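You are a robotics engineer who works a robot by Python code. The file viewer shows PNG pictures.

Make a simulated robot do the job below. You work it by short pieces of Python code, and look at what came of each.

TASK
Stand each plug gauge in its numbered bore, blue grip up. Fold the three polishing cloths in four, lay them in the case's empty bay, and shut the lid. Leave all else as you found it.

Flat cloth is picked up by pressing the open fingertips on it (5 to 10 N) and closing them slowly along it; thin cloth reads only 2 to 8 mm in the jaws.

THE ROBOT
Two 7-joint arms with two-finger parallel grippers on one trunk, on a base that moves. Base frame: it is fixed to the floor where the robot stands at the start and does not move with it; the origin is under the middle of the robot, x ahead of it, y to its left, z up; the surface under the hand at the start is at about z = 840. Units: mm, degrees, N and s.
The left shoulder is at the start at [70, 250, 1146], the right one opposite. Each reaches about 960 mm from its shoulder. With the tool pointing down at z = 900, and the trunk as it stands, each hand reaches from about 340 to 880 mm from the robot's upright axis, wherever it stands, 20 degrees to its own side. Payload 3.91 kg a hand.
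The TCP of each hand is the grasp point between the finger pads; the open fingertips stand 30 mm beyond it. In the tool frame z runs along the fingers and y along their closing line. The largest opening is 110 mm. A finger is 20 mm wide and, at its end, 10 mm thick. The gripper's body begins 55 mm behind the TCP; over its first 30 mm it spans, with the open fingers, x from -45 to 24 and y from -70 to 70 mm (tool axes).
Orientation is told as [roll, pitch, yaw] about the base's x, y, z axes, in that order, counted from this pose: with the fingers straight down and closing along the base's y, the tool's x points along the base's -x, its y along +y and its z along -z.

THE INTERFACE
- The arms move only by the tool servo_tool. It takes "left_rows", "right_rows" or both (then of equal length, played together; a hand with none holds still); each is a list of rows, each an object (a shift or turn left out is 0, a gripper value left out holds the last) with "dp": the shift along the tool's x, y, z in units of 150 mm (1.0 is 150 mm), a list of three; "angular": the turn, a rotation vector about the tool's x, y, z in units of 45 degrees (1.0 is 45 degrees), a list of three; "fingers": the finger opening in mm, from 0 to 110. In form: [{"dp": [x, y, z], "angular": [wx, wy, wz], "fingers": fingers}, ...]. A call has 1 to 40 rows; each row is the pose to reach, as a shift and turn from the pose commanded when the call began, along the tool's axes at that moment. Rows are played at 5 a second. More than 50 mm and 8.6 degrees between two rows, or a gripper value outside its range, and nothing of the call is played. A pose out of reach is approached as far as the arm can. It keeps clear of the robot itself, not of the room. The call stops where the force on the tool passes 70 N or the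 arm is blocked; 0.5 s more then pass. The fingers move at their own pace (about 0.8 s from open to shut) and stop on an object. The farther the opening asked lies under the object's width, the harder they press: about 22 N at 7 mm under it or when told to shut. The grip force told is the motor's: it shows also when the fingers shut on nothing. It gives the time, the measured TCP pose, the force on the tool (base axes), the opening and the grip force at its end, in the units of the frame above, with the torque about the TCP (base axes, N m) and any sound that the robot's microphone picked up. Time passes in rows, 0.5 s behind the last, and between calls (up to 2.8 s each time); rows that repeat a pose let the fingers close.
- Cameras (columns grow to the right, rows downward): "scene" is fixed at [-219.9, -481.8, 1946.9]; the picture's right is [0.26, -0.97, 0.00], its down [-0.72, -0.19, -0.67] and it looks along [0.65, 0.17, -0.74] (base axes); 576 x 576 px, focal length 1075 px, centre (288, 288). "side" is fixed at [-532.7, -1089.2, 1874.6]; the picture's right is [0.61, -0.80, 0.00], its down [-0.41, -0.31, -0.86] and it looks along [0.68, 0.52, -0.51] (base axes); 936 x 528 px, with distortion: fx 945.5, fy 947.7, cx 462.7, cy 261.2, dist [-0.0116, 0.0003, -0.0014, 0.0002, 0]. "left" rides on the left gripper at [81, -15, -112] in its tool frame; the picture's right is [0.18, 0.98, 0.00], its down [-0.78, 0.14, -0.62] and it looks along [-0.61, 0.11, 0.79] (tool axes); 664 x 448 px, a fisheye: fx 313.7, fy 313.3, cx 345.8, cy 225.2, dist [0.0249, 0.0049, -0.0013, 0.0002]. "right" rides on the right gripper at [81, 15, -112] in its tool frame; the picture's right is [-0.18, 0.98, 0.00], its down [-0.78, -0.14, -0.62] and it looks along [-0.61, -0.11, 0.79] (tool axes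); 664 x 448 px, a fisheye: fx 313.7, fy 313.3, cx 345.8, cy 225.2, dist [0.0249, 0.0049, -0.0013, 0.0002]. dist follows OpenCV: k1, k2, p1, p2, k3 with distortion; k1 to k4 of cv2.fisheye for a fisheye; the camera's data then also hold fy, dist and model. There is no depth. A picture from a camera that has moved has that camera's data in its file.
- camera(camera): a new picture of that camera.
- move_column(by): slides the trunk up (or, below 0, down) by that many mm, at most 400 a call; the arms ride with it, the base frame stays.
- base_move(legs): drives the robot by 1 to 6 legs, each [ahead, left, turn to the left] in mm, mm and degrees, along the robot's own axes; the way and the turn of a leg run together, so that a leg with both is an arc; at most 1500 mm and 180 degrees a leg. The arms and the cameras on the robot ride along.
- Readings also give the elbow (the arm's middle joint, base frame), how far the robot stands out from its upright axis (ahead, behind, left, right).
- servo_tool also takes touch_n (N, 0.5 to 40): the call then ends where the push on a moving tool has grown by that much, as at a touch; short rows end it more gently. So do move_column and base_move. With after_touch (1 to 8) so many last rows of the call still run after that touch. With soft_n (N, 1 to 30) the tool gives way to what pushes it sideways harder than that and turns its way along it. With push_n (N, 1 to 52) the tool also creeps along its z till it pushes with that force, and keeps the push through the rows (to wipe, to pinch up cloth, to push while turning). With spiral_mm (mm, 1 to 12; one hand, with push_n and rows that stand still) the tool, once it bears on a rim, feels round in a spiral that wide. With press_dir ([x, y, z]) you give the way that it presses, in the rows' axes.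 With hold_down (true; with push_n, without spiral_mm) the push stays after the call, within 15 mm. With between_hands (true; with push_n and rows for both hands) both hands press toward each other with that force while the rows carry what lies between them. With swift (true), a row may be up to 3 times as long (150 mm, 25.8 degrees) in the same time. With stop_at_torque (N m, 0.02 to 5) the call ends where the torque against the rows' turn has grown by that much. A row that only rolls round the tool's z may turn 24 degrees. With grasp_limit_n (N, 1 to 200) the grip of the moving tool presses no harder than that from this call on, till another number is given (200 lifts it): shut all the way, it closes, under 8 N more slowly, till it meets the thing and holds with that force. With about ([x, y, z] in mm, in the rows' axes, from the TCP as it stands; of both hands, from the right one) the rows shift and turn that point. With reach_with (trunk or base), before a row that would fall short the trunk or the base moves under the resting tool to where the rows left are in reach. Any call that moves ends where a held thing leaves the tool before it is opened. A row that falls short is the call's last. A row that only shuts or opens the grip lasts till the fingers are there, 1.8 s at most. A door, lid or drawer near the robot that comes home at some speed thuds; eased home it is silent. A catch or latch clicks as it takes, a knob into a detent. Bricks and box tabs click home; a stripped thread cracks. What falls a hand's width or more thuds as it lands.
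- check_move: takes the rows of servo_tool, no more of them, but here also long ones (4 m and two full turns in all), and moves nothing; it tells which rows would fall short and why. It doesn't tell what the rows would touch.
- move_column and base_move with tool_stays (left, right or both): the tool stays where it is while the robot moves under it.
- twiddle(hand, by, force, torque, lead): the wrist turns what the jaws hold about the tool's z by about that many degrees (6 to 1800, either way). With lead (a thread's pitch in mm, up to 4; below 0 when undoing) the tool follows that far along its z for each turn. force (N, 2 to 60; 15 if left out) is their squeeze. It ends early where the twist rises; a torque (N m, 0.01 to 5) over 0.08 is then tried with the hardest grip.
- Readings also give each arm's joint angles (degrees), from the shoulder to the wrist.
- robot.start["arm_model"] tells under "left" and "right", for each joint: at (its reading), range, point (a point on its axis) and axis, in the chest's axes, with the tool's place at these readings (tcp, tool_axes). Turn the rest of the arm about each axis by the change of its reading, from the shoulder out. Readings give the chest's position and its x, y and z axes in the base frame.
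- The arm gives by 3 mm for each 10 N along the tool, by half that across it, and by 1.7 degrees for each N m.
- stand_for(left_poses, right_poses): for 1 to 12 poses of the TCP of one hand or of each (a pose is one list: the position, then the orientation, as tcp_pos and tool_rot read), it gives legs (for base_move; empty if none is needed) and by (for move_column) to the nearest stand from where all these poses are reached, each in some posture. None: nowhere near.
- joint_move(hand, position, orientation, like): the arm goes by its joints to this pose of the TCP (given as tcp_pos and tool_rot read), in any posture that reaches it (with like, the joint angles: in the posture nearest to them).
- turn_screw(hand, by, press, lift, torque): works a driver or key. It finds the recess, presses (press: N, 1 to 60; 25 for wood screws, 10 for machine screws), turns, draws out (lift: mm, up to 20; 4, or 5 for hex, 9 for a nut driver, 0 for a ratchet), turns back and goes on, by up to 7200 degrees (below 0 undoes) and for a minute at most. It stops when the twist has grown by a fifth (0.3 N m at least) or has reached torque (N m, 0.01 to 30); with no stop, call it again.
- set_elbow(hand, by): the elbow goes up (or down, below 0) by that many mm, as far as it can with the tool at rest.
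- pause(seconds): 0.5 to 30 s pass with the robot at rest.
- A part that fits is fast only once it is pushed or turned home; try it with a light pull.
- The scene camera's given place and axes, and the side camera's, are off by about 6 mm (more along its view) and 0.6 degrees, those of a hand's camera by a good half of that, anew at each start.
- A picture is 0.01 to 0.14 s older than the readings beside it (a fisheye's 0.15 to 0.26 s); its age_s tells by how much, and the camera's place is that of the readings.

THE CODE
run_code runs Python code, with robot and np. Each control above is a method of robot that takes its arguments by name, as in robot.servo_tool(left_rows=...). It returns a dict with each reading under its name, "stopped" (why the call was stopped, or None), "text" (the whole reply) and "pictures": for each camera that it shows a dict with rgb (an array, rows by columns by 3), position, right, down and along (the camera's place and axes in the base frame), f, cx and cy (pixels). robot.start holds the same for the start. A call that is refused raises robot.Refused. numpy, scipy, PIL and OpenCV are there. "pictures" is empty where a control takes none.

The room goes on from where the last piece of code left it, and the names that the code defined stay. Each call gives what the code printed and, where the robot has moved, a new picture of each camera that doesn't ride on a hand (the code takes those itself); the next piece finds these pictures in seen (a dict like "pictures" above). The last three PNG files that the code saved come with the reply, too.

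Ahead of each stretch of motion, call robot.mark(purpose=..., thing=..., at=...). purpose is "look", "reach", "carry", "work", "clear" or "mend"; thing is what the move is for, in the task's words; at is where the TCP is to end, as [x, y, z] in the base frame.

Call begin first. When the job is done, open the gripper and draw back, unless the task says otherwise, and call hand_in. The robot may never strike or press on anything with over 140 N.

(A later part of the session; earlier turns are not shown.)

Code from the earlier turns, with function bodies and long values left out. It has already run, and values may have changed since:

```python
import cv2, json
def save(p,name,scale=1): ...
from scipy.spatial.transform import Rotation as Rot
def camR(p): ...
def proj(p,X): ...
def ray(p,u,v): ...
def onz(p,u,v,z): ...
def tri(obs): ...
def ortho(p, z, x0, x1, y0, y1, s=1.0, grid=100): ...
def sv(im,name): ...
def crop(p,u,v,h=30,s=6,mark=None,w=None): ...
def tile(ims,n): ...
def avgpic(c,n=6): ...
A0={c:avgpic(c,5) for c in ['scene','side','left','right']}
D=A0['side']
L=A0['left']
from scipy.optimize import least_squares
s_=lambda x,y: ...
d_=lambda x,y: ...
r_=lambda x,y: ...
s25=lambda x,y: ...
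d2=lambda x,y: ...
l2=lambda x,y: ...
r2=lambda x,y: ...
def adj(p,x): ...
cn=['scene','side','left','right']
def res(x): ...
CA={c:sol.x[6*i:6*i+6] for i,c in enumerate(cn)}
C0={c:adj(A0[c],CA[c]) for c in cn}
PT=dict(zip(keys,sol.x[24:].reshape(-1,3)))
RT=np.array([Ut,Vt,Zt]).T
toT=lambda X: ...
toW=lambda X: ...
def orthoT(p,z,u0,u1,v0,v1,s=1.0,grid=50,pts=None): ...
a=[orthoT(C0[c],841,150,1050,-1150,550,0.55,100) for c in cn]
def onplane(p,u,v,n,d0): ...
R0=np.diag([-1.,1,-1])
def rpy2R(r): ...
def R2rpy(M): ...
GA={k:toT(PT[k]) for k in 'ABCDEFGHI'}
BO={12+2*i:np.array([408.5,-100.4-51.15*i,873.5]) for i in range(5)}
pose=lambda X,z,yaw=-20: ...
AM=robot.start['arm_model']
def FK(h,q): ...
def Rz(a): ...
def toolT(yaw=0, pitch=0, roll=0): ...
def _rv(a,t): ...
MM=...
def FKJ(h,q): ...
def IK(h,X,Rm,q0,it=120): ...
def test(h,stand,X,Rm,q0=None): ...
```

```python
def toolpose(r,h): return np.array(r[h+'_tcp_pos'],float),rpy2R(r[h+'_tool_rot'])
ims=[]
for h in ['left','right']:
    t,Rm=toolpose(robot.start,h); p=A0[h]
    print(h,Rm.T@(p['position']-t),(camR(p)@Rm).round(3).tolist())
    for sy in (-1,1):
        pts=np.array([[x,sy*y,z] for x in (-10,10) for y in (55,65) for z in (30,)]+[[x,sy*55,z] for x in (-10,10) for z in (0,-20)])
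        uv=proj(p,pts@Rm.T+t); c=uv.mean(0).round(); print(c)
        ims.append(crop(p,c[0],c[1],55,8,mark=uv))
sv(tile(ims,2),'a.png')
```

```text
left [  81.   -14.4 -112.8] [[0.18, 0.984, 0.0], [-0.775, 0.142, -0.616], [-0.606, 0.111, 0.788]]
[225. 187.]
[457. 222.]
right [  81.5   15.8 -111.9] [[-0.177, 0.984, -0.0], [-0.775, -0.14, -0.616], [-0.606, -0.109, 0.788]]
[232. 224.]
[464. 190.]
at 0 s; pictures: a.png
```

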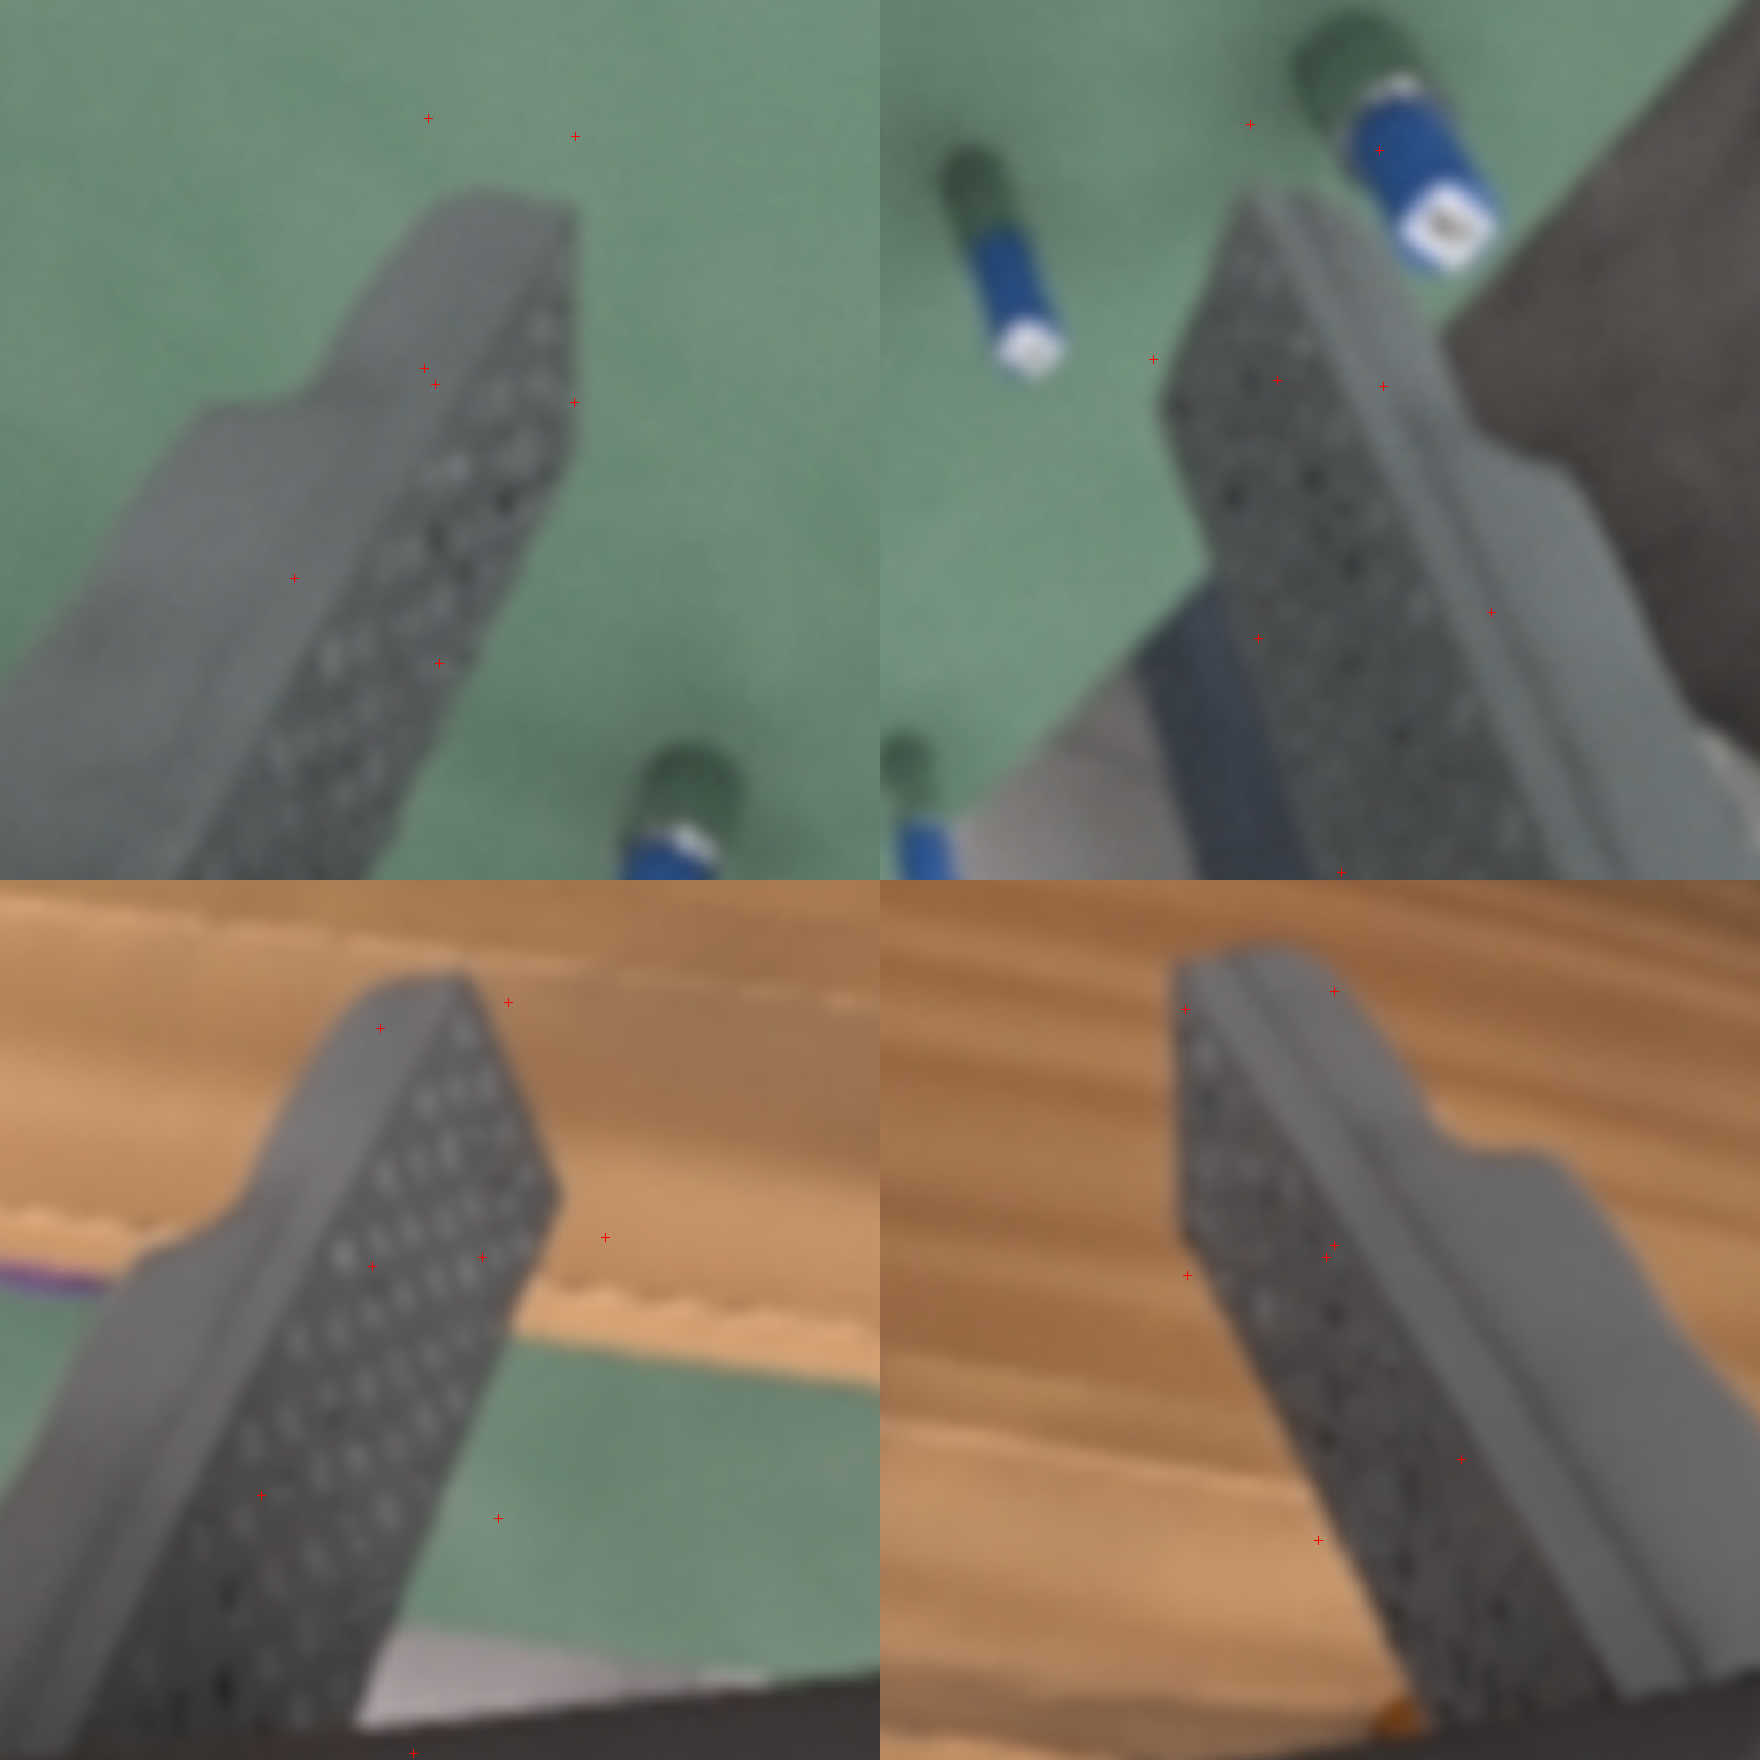

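```python
def nomcam(h):
    t,Rm=toolpose(robot.start,h); p=dict(A0[h]); 
    p['position']=Rm.T@(p['position']-t)
    for k in ['right','down','along']: p[k]=Rm.T@p[k]
    return p
NC={h:nomcam(h) for h in ['left','right']}
cp=lambda c,x,y:np.array([c[0]-55+x/8,c[1]-55+y/8])
FO={'left':{-1:[cp((225,187),*q) for q in [(580,207),(576,457),(178,878),(362,878)]],1:[cp((457,222),*q) for q in [(367,190),(279,410),(692,878),(438,878)]]},
    'right':{-1:[cp((232,224),*q) for q in [(467,88),(564,315),(75,870),(360,845)]],1:[cp((464,190),*q) for q in [(292,85),(300,355),(740,815),(548,842)]]}}
def fres(h,x,w=10,zt=30):
    p=adj(NC[h],x); r=[]
    for sy in (-1,1):
        o=FO[h][sy]
        r+=list((proj(p,[w,55*sy,zt])-o[0])/0.6)+list((proj(p,[-w,55*sy,zt])-o[1])/0.6)
        for xx,q in ((w,o[2]),(-w,o[3])):
            d=ray(p,*q); n=np.cross(d,[0,0,1]); n/=np.linalg.norm(n); r.append(n@(np.array([xx,55*sy,0])-p['position'])/0.3)
    return np.array(r)
HC={}
for h in ['left','right']:
    s=least_squares(lambda x:np.r_[fres(h,x[:6],x[6]),x[:3]/3.5,x[3:6]/0.35,(x[6]-10)/0.3],np.r_[np.zeros(6),10]); HC[h]=s.x[:6]
    print(h,s.x.round(2).tolist(),s.fun.round(1))
def fix(p,h,r=None):
    # corrected hand-camera picture: told camera pose -> tool pose -> fitted mounting
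    n=NC[h]; Rm=camR(p).T@camR(n); U,_,Vh=np.linalg.svd(Rm); Rm=U@Vh
    t=np.asarray(p['position'])-Rm@n['position']; c=adj(n,HC[h]); q=dict(p)
    q['position']=t+Rm@c['position']
    for k in ['right','down','along']: q[k]=Rm@c[k]
    q['tcp']=t; q['Rt']=Rm
    return q
for h in ['left','right']: print(h,fix(A0[h],h)['position']-A0[h]['position'],CA[h][:3])
```

```text
left [2.66, -0.26, 1.7, 0.15, 0.29, 0.05, 9.63] [-0.8 -0.8 -0.1  0.  -0.1  1.1  0.5 -0.3 -0.7  0.5 -0.8  0.7  0.8 -0.1  0.5  0.4  0.8  0.1 -1.2]
right [-3.61, 0.33, 1.57, -0.17, -0.19, -0.14, 9.7] [ 0.4 -0.3  0.4  1.  -0.5 -0.   0.7  0.1 -0.5 -0.8  0.3 -0.8 -1.   0.1  0.4 -0.5 -0.5 -0.4 -1. ]
left [-2.7 -0.3 -1.7] [-6.3 -1.2  1.6]
right [ 3.6  0.3 -1.6] [ 7.4  0.7 -3.3]
at 0 s; pictures: none, as the robot has not moved
```

```python
from scipy.spatial.transform import Slerp
ST={'r':robot.start}; LOG=[]
def upd(r):
    if 'left_tcp_pos' in r: ST['r']=r
    return r
def cur(h):
    t,Rm=toolpose(ST['r'],h); return toT(t),RT.T@Rm
def baseT():
    x,y,hd=ST['r']['robot x, y, heading']; return np.r_[toT([x,y,0])[:2],hd+20]
def legto(u,v,hd):
    b=baseT(); th=np.radians(hd-b[2]); d=Rz(-b[2]-np.degrees(th)/2)@np.array([u-b[0],v-b[1],0]); k=np.sinc(th/2/np.pi)
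    return [float(d[0]/k),float(d[1]/k),float(hd-b[2])]
def show(r,hs=('left','right')):
    s=f"t={r['t']} stopped={r['stopped']}"
    for h in hs:
        t,Rm=toolpose(r,h)
        s+=f"\n {h}: T{toT(t)} rpy{R2rpy(RT.T@Rm)} F{toT(r[h+'_wrist_force'])} M{np.round(toT(r[h+'_torque']),2).tolist()} w={r[h+'_width']} g={r[h+'_finger_force']} q{np.round(r[h+'_joint angles']).astype(int).tolist()} el{toT(r[h+'_elbow']).round()}"
    known=('t:','left_','right_','trunk','robot x','stands','chest')
    ex=[l for l in r['text'].split('\n') if not l.startswith(known)]
    print(s,'chest z',r['chest position'][2],ex)
def mark(purpose,thing,X): robot.mark(purpose=purpose,thing=thing,at=[round(float(a),1) for a in toW(X)])
leg=legto(32,-125,-10); print(leg)
mark('reach','plug gauges',cur('left')[0])
r=upd(robot.base_move(legs=[leg],tool_stays='left')); show(r); print(baseT(),r['stands out'])
```

```text
[16.06100036164091, -130.7734085300598, -30.3]
t=5.2 stopped=None
 left: T[ 521.   167.8 1198.5] rpy[-0.4  0.1 20.7] F[ 0.4 -0.1  0.1] M[0.01, 0.05, 0.0] w=110.0 g=0.0 q[127, 70, -94, 114, -64, 112, -101] el[ 327.  450. 1240.]
 right: T[ 348.1 -737.2 1178.9] rpy[ 0.3 -0.2 -9.8] F[-0.1 -0.1  0. ] M[0.0, -0.01, 0.0] w=110.0 g=0.1 q[11, 114, 3, 103, 117, -97, 13] el[ -22. -741. 1311.] chest z 1146.0 []
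[  25.4 -126.8   -9.8] [490.0, 290.0, 690.0, 690.0]
at 5 s; pictures: scene, side
```

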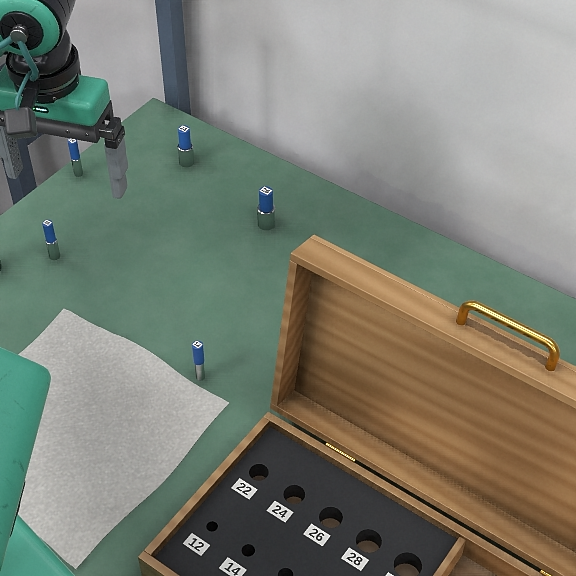

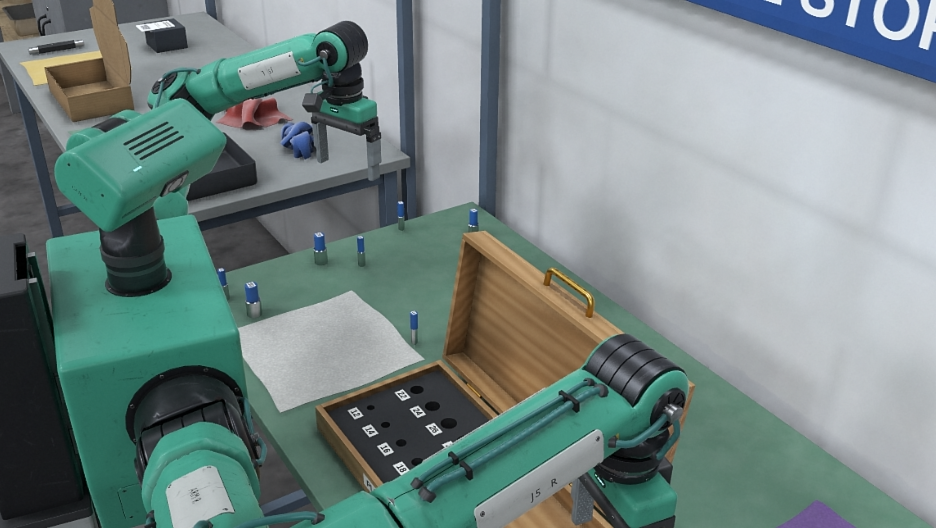

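```python
def pic(h,n=4):
    p=avgpic(h,n)
    return fix(p,h) if h in('left','right') else adj(p,CA[h])
def dense(wps,blend):
    # wps: list of (pos,R,fingers); returns dense samples on param s in [0,n] with rounded corners
    P=np.array([w[0] for w in wps],float); n=len(P)-1; s=np.linspace(0,n,n*200+1)
    X=np.stack([np.interp(s,range(n+1),P[:,i]) for i in range(3)],1)
    for k in range(1,n):
        b=blend[k-1] if hasattr(blend,'__len__') else blend
        l0=np.linalg.norm(P[k]-P[k-1]); l1=np.linalg.norm(P[k+1]-P[k])
        if min(l0,l1)<1e-6 or b<=0: continue
        a0=min(0.5,b/l0); a1=min(0.5,b/l1); A=P[k]+(P[k-1]-P[k])*a0; B=P[k]+(P[k+1]-P[k])*a1
        m=(s>=k-a0)&(s<=k+a1); t=((s[m]-(k-a0))/(a0+a1))[:,None]
        X[m]=(1-t)**2*A+2*t*(1-t)*P[k]+t**2*B
    Rs=Slerp(range(n+1),Rot.from_matrix([w[1] for w in wps]))(s)
    F=np.interp(s,range(n+1),[w[2] for w in wps])
    return X,Rs,F
FING={'left':110,'right':110}
def plan(paths,v=44,w=7.5,acc=18,blend=50,vend=0,v0=0):
    # paths: {hand:[(pos,R or None,fingers or None),...]} in the table frame -> poses per row
    Dn={}
    for h,ws in paths.items():
        t,Rm=cur(h); L_=[(t,Rm,FING[h])]
        for q in ws:
            q=list(q)+[None]*(3-len(q)); L_.append((np.array(q[0],float),L_[-1][1] if q[1] is None else q[1],L_[-1][2] if q[2] is None else q[2]))
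        Dn[h]=dense(L_,blend)
    ds=np.max([np.maximum(np.linalg.norm(np.diff(X,axis=0),axis=1),np.degrees((Rs[:-1].inv()*Rs[1:]).magnitude())*v/w) for X,Rs,F in Dn.values()],0)+1e-6
    S_=np.r_[0,np.cumsum(ds)]; mid=(S_[1:]+S_[:-1])/2
    vv=np.minimum(v,np.minimum(np.sqrt(2*acc*mid+v0**2),np.sqrt(2*acc*(S_[-1]-mid)+vend**2)))
    T=np.r_[0,np.cumsum(ds/vv)]; N=max(1,int(np.ceil(T[-1]-0.05)))
    idx=np.interp(np.arange(1,N+1)*T[-1]/N,T,np.arange(len(T))).round().astype(int)
    return {h:[(X[i],Rs[int(i)].as_matrix(),F[i]) for i in idx] for h,(X,Rs,F) in Dn.items()}
def torows(h,poses):
    t,Rm=cur(h)
    return [{'dp':list(map(float,Rm.T@(X-t)/150)),'angular':list(map(float,np.degrees(Rot.from_matrix(Rm.T@Rr).as_rotvec())/45)),'fingers':float(round(F,1))} for X,Rr,F in poses]
def play(pl,quiet=False,**kw):
    r=upd(robot.servo_tool(**{h+'_rows':torows(h,ps) for h,ps in pl.items()},**kw))
    for h,ps in pl.items(): FING[h]=ps[-1][2]
    LOG.append(r['text'])
    if not quiet: show(r,list(pl))
    return r
def chk(pl):
    r=robot.check_move(**{h+'_rows':torows(h,ps) for h,ps in pl.items()}); print(len(list(pl.values())[0]),'rows:',r['text']); return r
def at(X,z): return np.array([X[0],X[1],z],float)
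R1=pic('right'); sv(orthoT(R1,841,250,1020,-1150,-300,1.3),'a.png'); save(R1,'b.png',2)
Y=toolT(20)
for k,Rm in [('A',Y),('G',toolT(45)),('H',toolT(55)),('I',toolT(65)),('D',toolT(40)),('B',toolT(25)),('C',toolT(30,17))]:
    print(k,end=' '); chk(plan({'left':[(at(GA[k],990),Rm,45),(at(GA[k],912),)]}))
for b in (12,20,30):
    print(b,end=' '); chk(plan({'left':[([500,100,1020],toolT(10),45),(at(BO[b],1010),toolT(0)),(at(BO[b],920),)]}))
```

```text
A 10 rows: every row is in reach
G 11 rows: every row is in reach
H 13 rows: every row is in reach
I 14 rows: every row is in reach
D 14 rows: every row is in reach
B 13 rows: every row is in reach
C 15 rows: every row is in reach
12 14 rows: every row is in reach
20 18 rows: every row is in reach
30 18 rows: every row is in reach
at 5 s; pictures: scene, side, a.png, b.png
```

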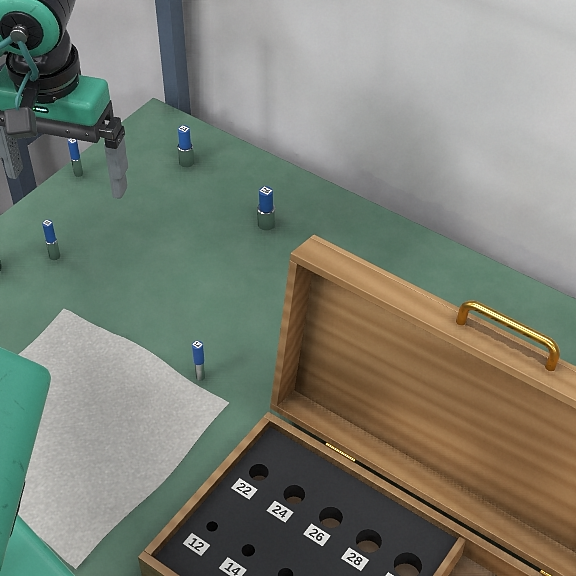

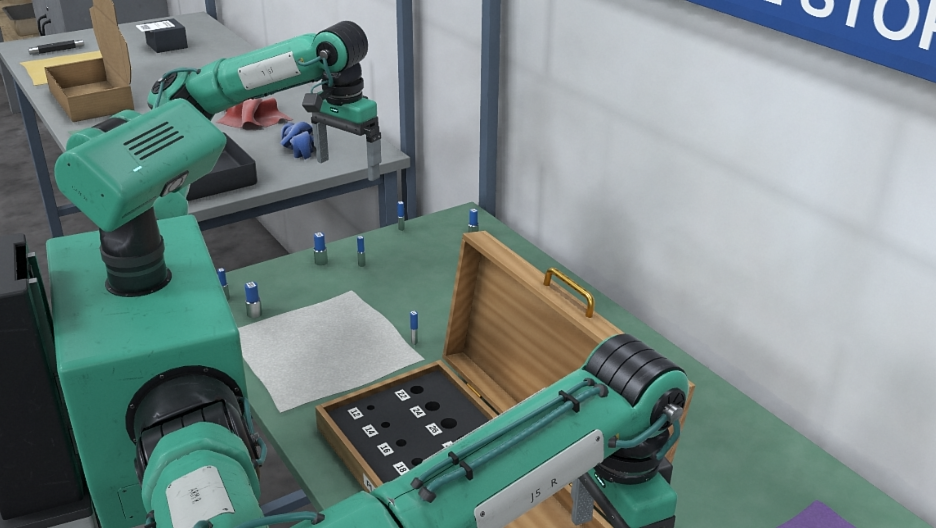

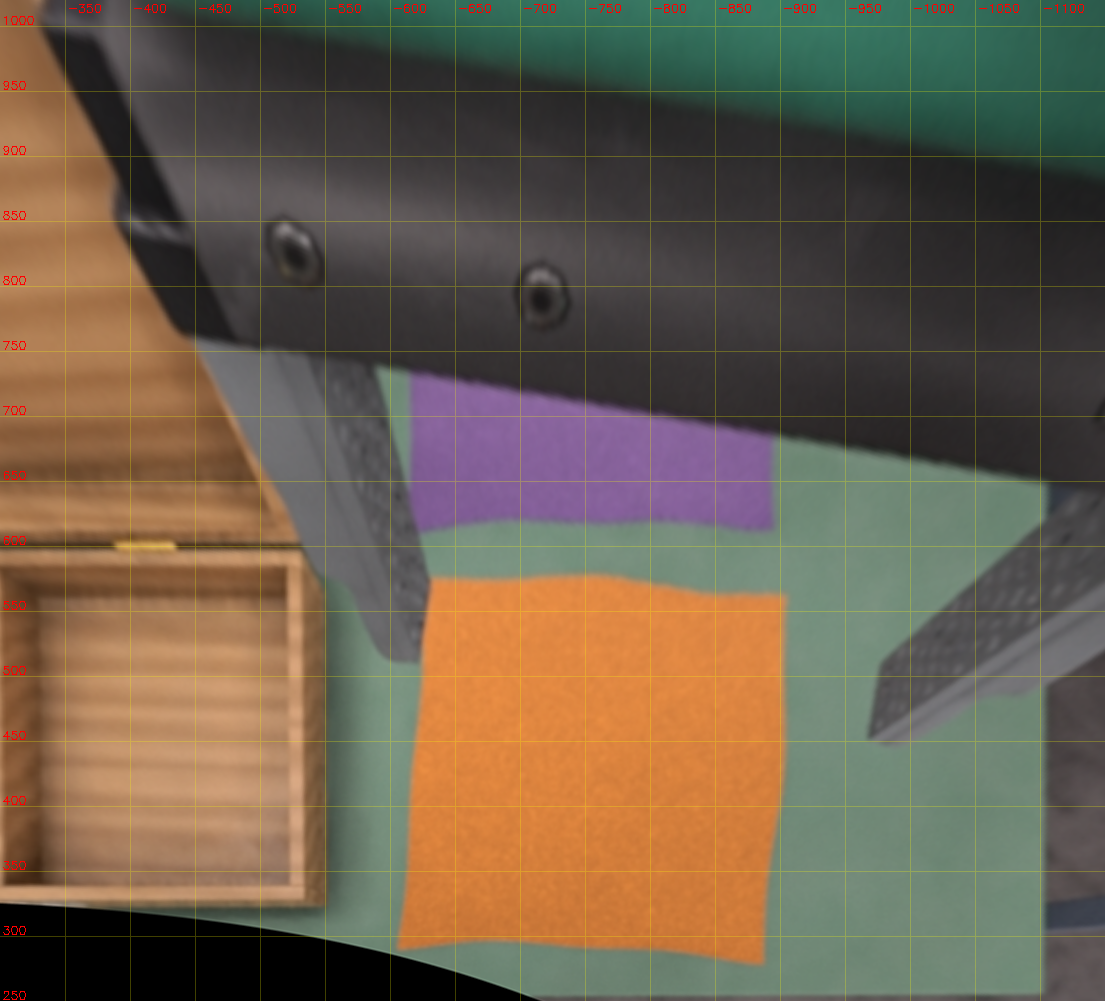

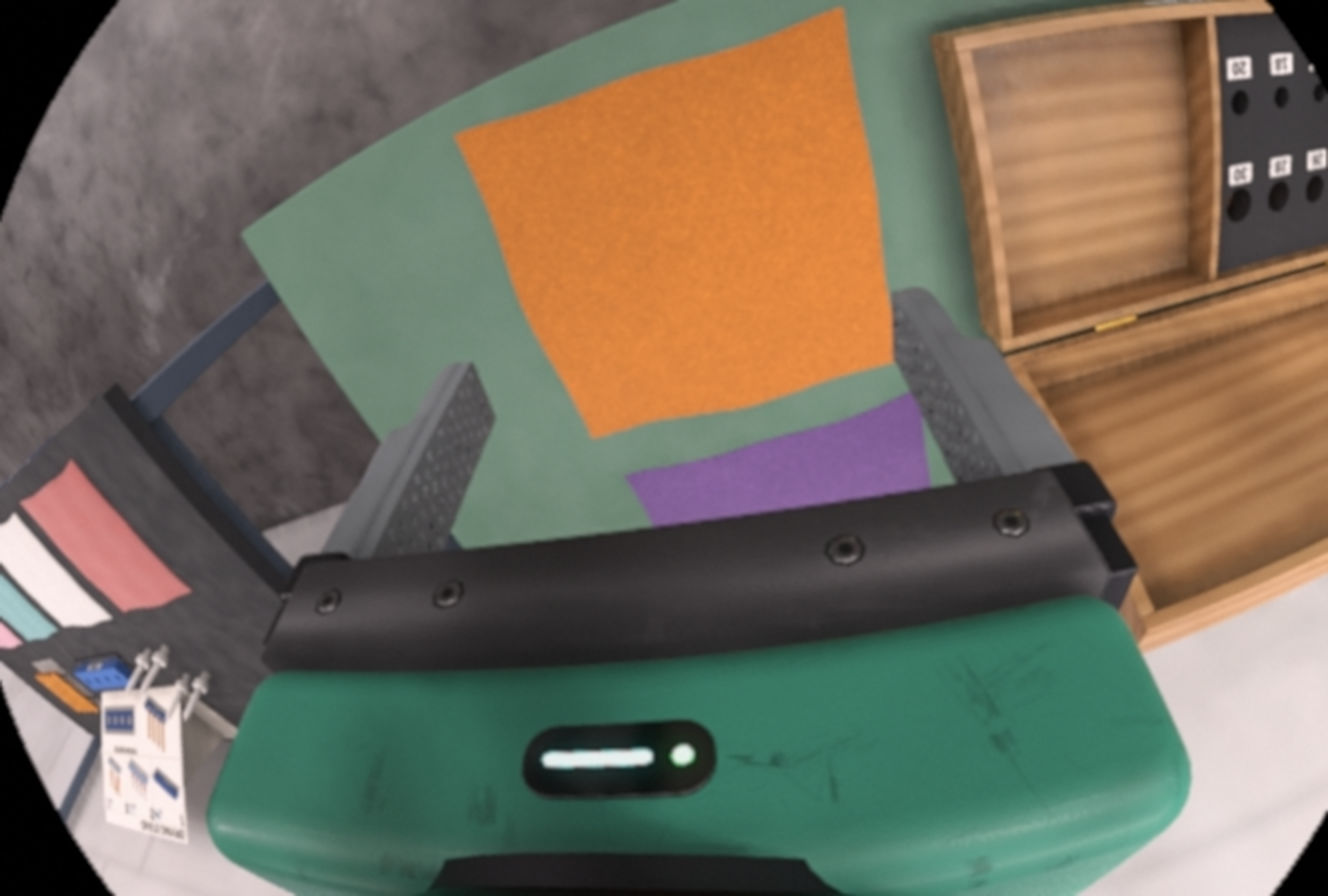

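```python
mark('reach','plug gauge',at(GA['A'],912))
r=play(plan({'left':[(at(GA['A'],1010),toolT(15),46),(at(GA['A'],962),)]}))
pA=pic('left'); save(pA,'a.png',2)
uv=proj(pA,toW(at(GA['A'],910))); print(uv)
sv(tile([crop(pA,*uv.round(),45,8,mark=[uv]),orthoT(pA,910,GA['A'][0]-20,GA['A'][0]+20,GA['A'][1]-20,GA['A'][1]+20,18,5)],2),'b.png')
```

```text
t=8.0 stopped=None
 left: T[583.   59.  962.2] rpy[ 0.1 -0.1 14.9] F[ 0.3 -0.2  0.3] M[0.03, 0.04, 0.0] w=45.7 g=0.0 q[104, 57, -106, 116, -85, 83, -98] el[ 419.  391. 1197.] chest z 1144.8 ["left joints allow a turn about the tool's z of: [70.0, -270.0]"]
[343.5 169.7]
at 8 s; pictures: scene, side, a.png, b.png
```

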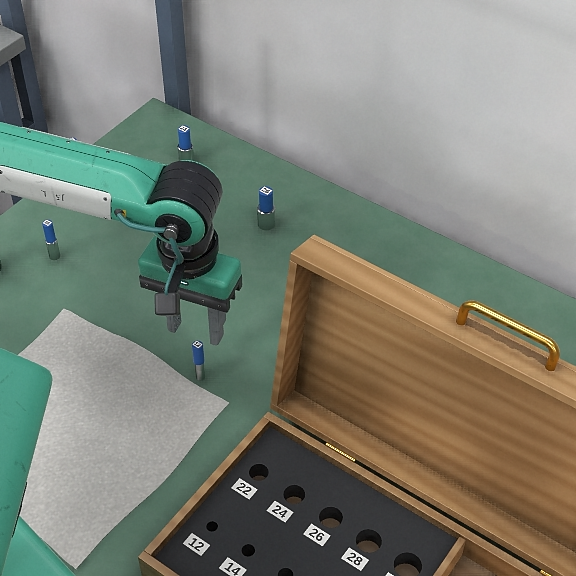

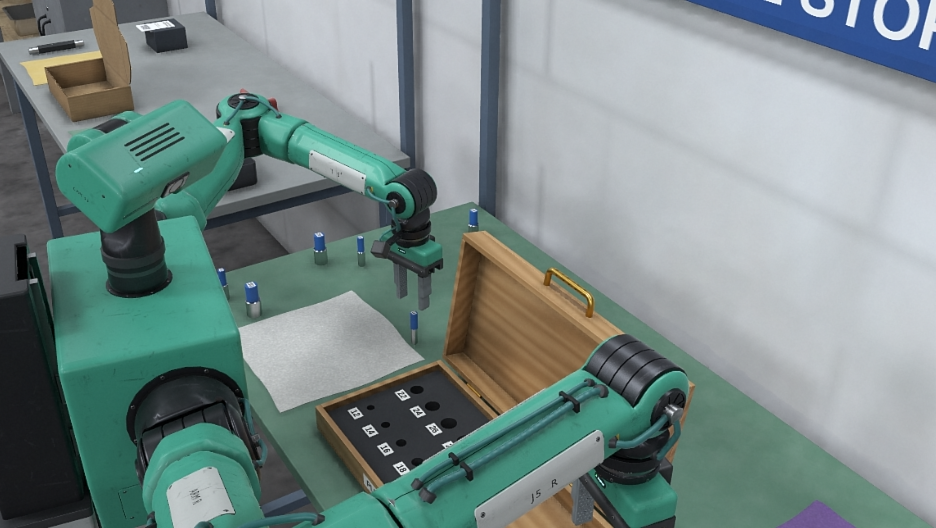

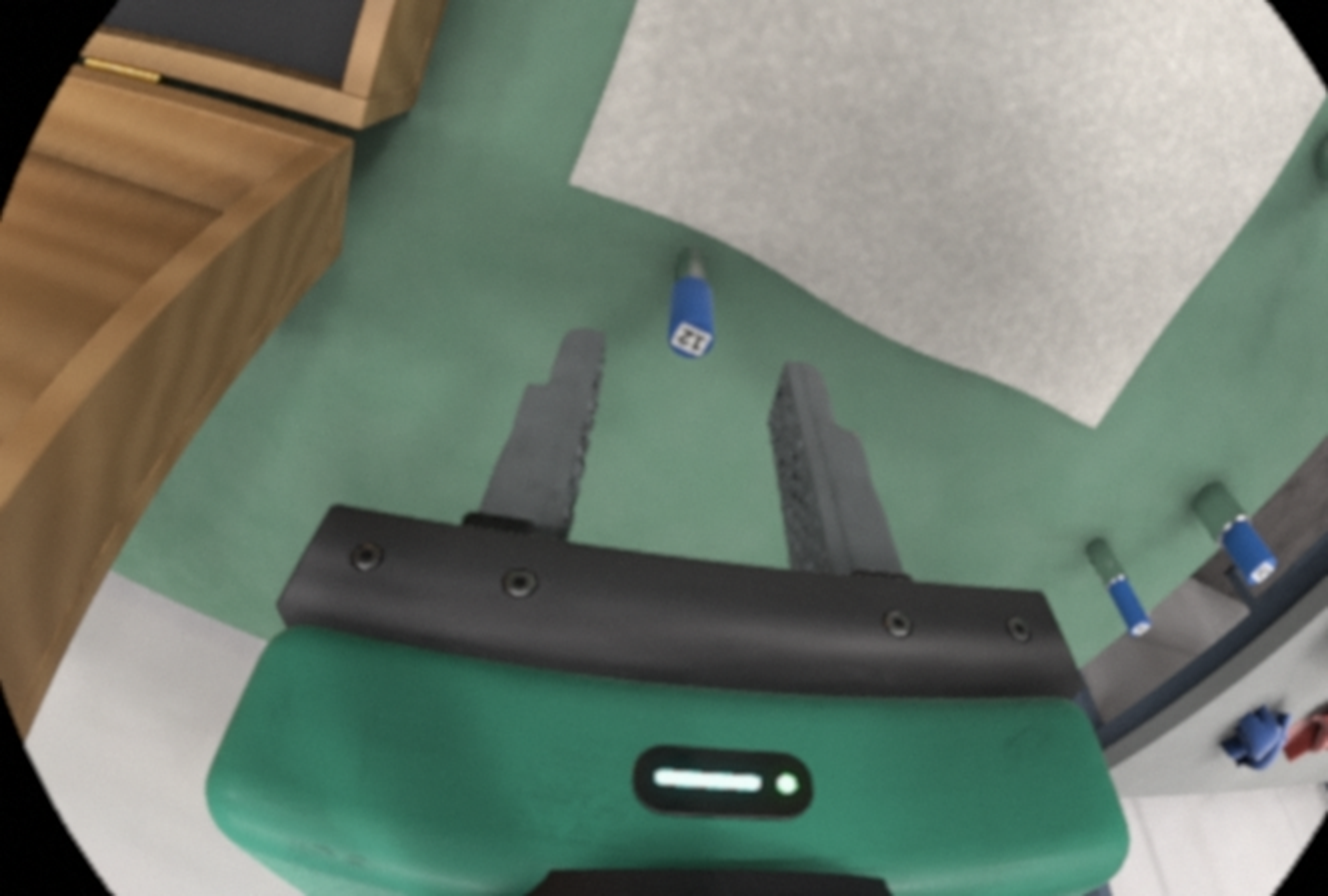

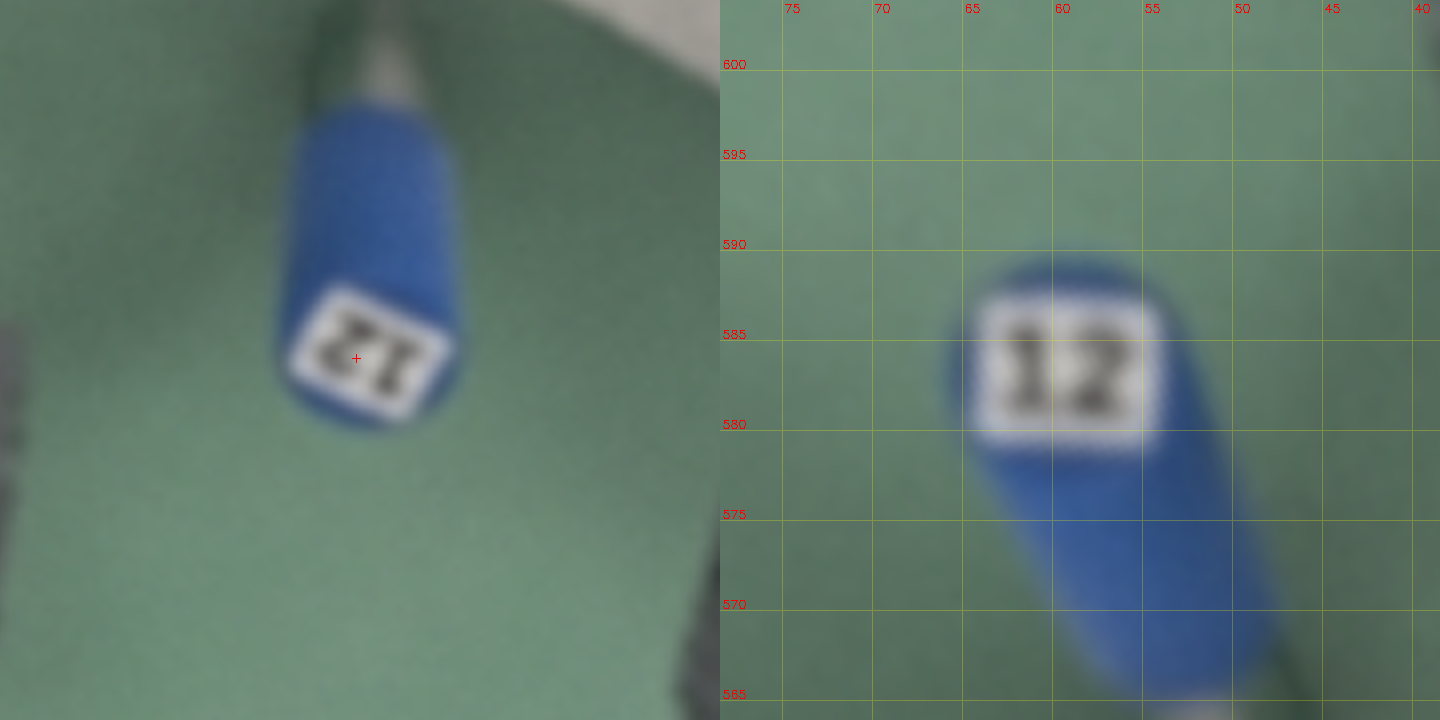

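```python
from scipy import ndimage as ndi
def label(p,g,z=910,W=22,s=10):
    im=orthoT(p,z,g[0]-W,g[0]+W,g[1]-W,g[1]+W,s,0).astype(float)
    r=im[...,0]; blue=(im[...,2]-im[...,0])>35
    hi=np.percentile(r,99); m=(r>hi*0.66)&(abs(im[...,1]-im[...,0])<0.13*r+3)
    lab,n=ndi.label(ndi.binary_closing(m,iterations=6)); best=None
    for i in range(1,n+1):
        k=lab==i
        if k.sum()<15*s*s or k.sum()>330*s*s: continue
        ring=ndi.binary_dilation(k,iterations=14)&~ndi.binary_dilation(ndi.binary_fill_holes(k),iterations=4)
        sc=blue[ring].mean()
        if best is None or sc>best[0]: best=(sc,k)
    pts=np.argwhere(best[1])[:,::-1].astype(np.float32); hull=cv2.convexHull(pts); M=cv2.moments(hull)
    cx,cy=M['m10']/M['m00'],M['m01']/M['m00']; rect=cv2.minAreaRect(hull)
    X=np.array([g[0]+W-cy/s,g[1]+W-cx/s,z]); o=im.astype(np.uint8).copy(); cv2.polylines(o,[hull.astype(np.int32)],True,(255,0,0),1)
    return X,np.round(np.array(rect[1])/s,1),o
gA,sz,im=label(pA,GA['A']); print(gA,sz)
def hold(pl,n,f=None):
    for h,ps in pl.items():
        X,Rm,F=ps[-1]; ps+= [(X,Rm,F if f is None else f)]*n
    return pl
pl=plan({'left':[(at(gA,913),toolT(15),36)]},v=30); hold(pl,1,0)
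r=play(pl,grasp_limit_n=25)
pA2=pic('left'); g2,sz2,im2=label(pA2,gA); print(g2,sz2,toT(pA2['tcp']))
print(toT(tri([(pA,*proj(pA,toW(gA))),(pA2,*proj(pA2,toW(g2)))])[0]))
sv(tile([im,im2],2),'b.png'); save(pA2,'a.png',2)
```

```text
[583.4  59.3 910. ] [10.6  8.6]
t=9.7 stopped=None
 left: T[583.2  59.2 913.1] rpy[ 0.1 -0.1 14.9] F[0.1 0.  0.1] M[-0.02, 0.02, 0.0] w=12.8 g=22.4 q[99, 57, -108, 115, -90, 79, -97] el[ 424.  388. 1176.] chest z 1144.8 ["left joints allow a turn about the tool's z of: [70.0, -270.0]"]
Traceback (most recent call last):
  File "code14", line 25, in <module>
    pA2=pic('left'); g2,sz2,im2=label(pA2,gA); print(g2,sz2,toT(pA2['tcp']))
                                ~~~~~^^^^^^^^
  File "code14", line 14, in label
    pts=np.argwhere(best[1])[:,::-1].astype(np.float32); hull=cv2.convexHull(pts); M=cv2.moments(hull)
                    ~~~~^^^
TypeError: 'NoneType' object is not subscriptable
at 10 s; pictures: scene, side
```

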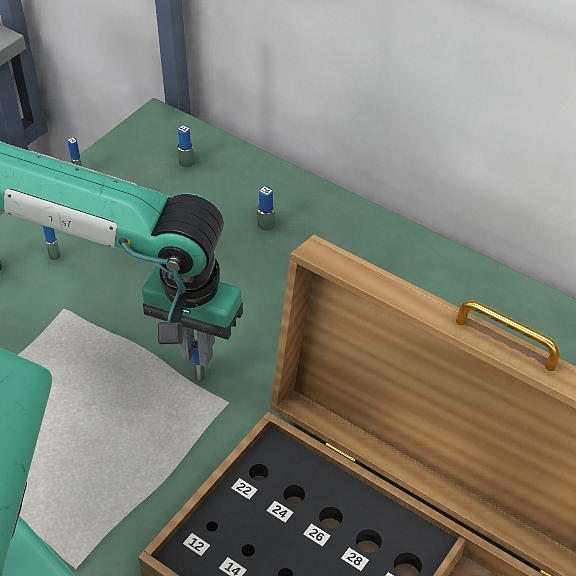

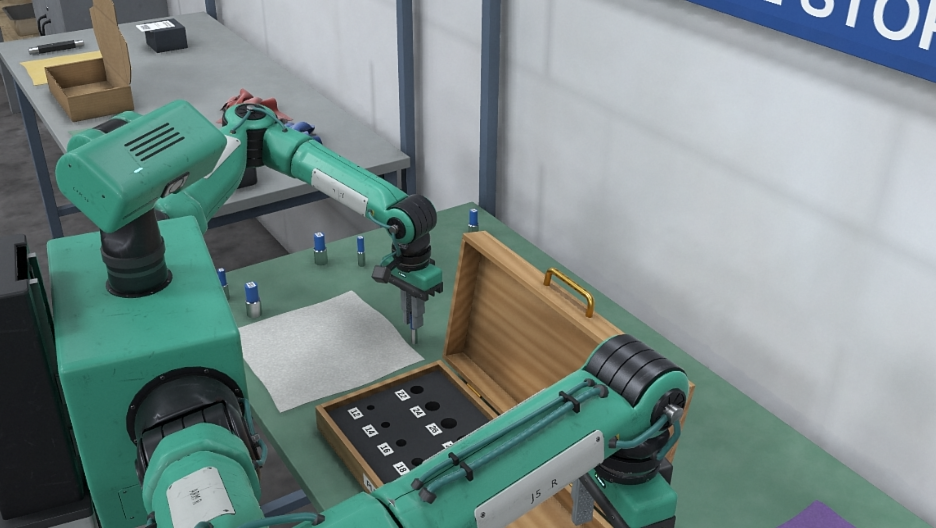

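```python
uv=proj(pA2,toW(gA)); 
sv(tile([crop(pA2,uv[0].round(),uv[1].round()-35,65,6,mark=[uv,proj(pA2,toW(at(gA,841)))]),orthoT(pA2,910,gA[0]-20,gA[0]+20,gA[1]-20,gA[1]+20,18,5)],2),'b.png')
```

```text
at 10 s; pictures: b.png
```

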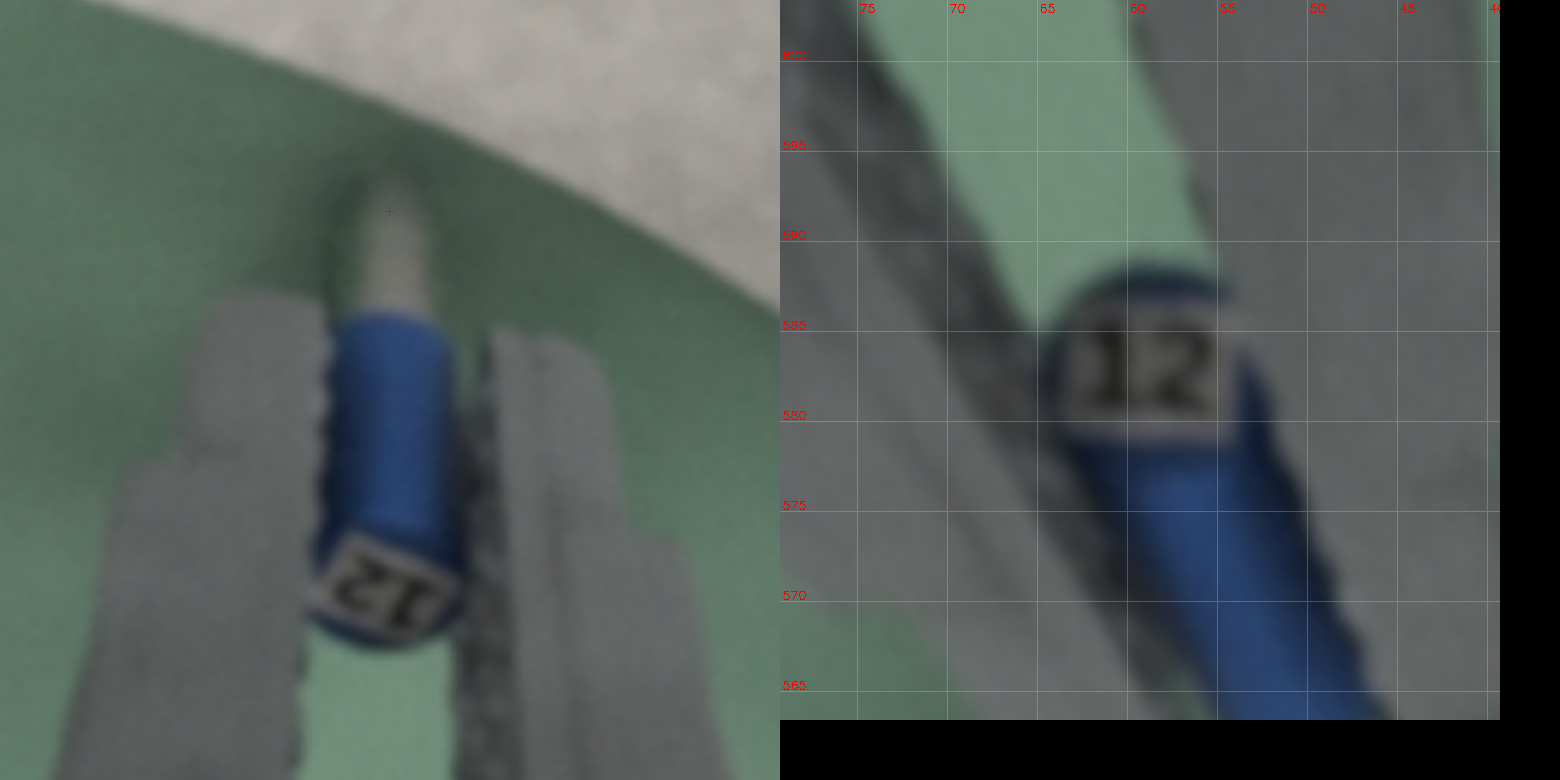

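```python
def boxpts(x,y,z,n=(3,7,2)): return np.array([[a,b,c] for a in np.linspace(*x,n[0]) for b in np.linspace(*y,n[1]) for c in np.linspace(*z,n[2])])
def handpts(h,f):
    sy=-1 if h=='left' else 1
    P=[boxpts((-45,24),(-72,72),(-85,-55)),boxpts((-40,36),(-78,78),(-135,-85),(3,7,3)),boxpts((62,108),(sy*15-22,sy*15+22),(-140,-100),(2,2,2))]
    for s in (-1,1): P+=[boxpts((-10,10),(s*f/2,s*(f/2+10)),(5,30),(2,2,2)),boxpts((-10,10),(s*f/2,s*(f/2+17)),(-55,5),(2,2,3))]
    P.append(np.array([[52*np.cos(a),52*np.sin(a),z] for a in np.arange(0,6.28,0.52) for z in (-150,-190,-235)]))
    return np.vstack(P)
LID={'a':100.}
def boxd(P,lo,hi):
    d=np.maximum(np.array(lo)-P,P-np.array(hi)); return np.linalg.norm(np.maximum(d,0),axis=1)+np.minimum(d.max(1),0)
def lidd(P):
    a=np.radians(LID['a']); e=np.array([-np.cos(a),0,np.sin(a)]); n=np.array([np.sin(a),0,np.cos(a)])
    Q=P-[568,0,887]; Q=np.stack([Q@e,Q[:,1],Q@n],1)
    return np.minimum(boxd(Q,[3,-553,0],[242,-63,45]),boxd(Q,[242,-365,18],[282,-250,32]))
def clear(pl,arm=True):
    out={}
    for h,ps in pl.items():
        q=ST['r'][h+'_joint angles']; b=baseT(); dh=[];da=[];mg=[]
        for X,Rm,F in ps:
            dh.append(lidd(handpts(h,F)@Rm.T+X).min())
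            if arm:
                Rc=Rz(b[2]); c=toT(ST['r']['chest position']); q,e,m,pts=IK(h,Rc.T@(X-c),Rc.T@Rm,q,12); pts=pts@Rc.T+c
                P=np.vstack([np.linspace(pts[3],pts[5],12),np.linspace(pts[1],pts[3],8)]); da.append((lidd(P)-55).min()); mg.append(m)
        out[h]=(round(min(dh)),round(min(da)) if arm else None,round(min(mg)) if arm else None)
    print('clearance hand/arm/joint margin',out); return out
pl=plan({'left':[(at(gA,980),),([500,45,985],toolT(8)),(at(BO[12],985),toolT(0)),(at(BO[12],956),)]},blend=45)
clear(pl); chk(pl)
mark('carry','plug gauge 12',at(BO[12],921))
r=play(pl)
pB=pic('left'); save(pB,'a.png',2)
sv(orthoT(pB,873.5,360,540,-340,-50,6,10,pts=list(BO.values())),'b.png')
```

```text
clearance hand/arm/joint margin {'left': (43, 69, 11)}
10 rows: every row is in reach
t=12.2 stopped=None
 left: T[ 408.8 -101.   957.5] rpy[-0.1  0.   0.2] F[ 0.  -0.1 -0.2] M[0.01, 0.0, 0.01] w=12.8 g=21.7 q[103, 33, -103, 134, -86, 78, -71] el[ 506.  251. 1221.] chest z 1145.6 ["left joints allow a turn about the tool's z of: [100.0, -240.0]"]
at 12 s; pictures: scene, side, a.png, b.png
```

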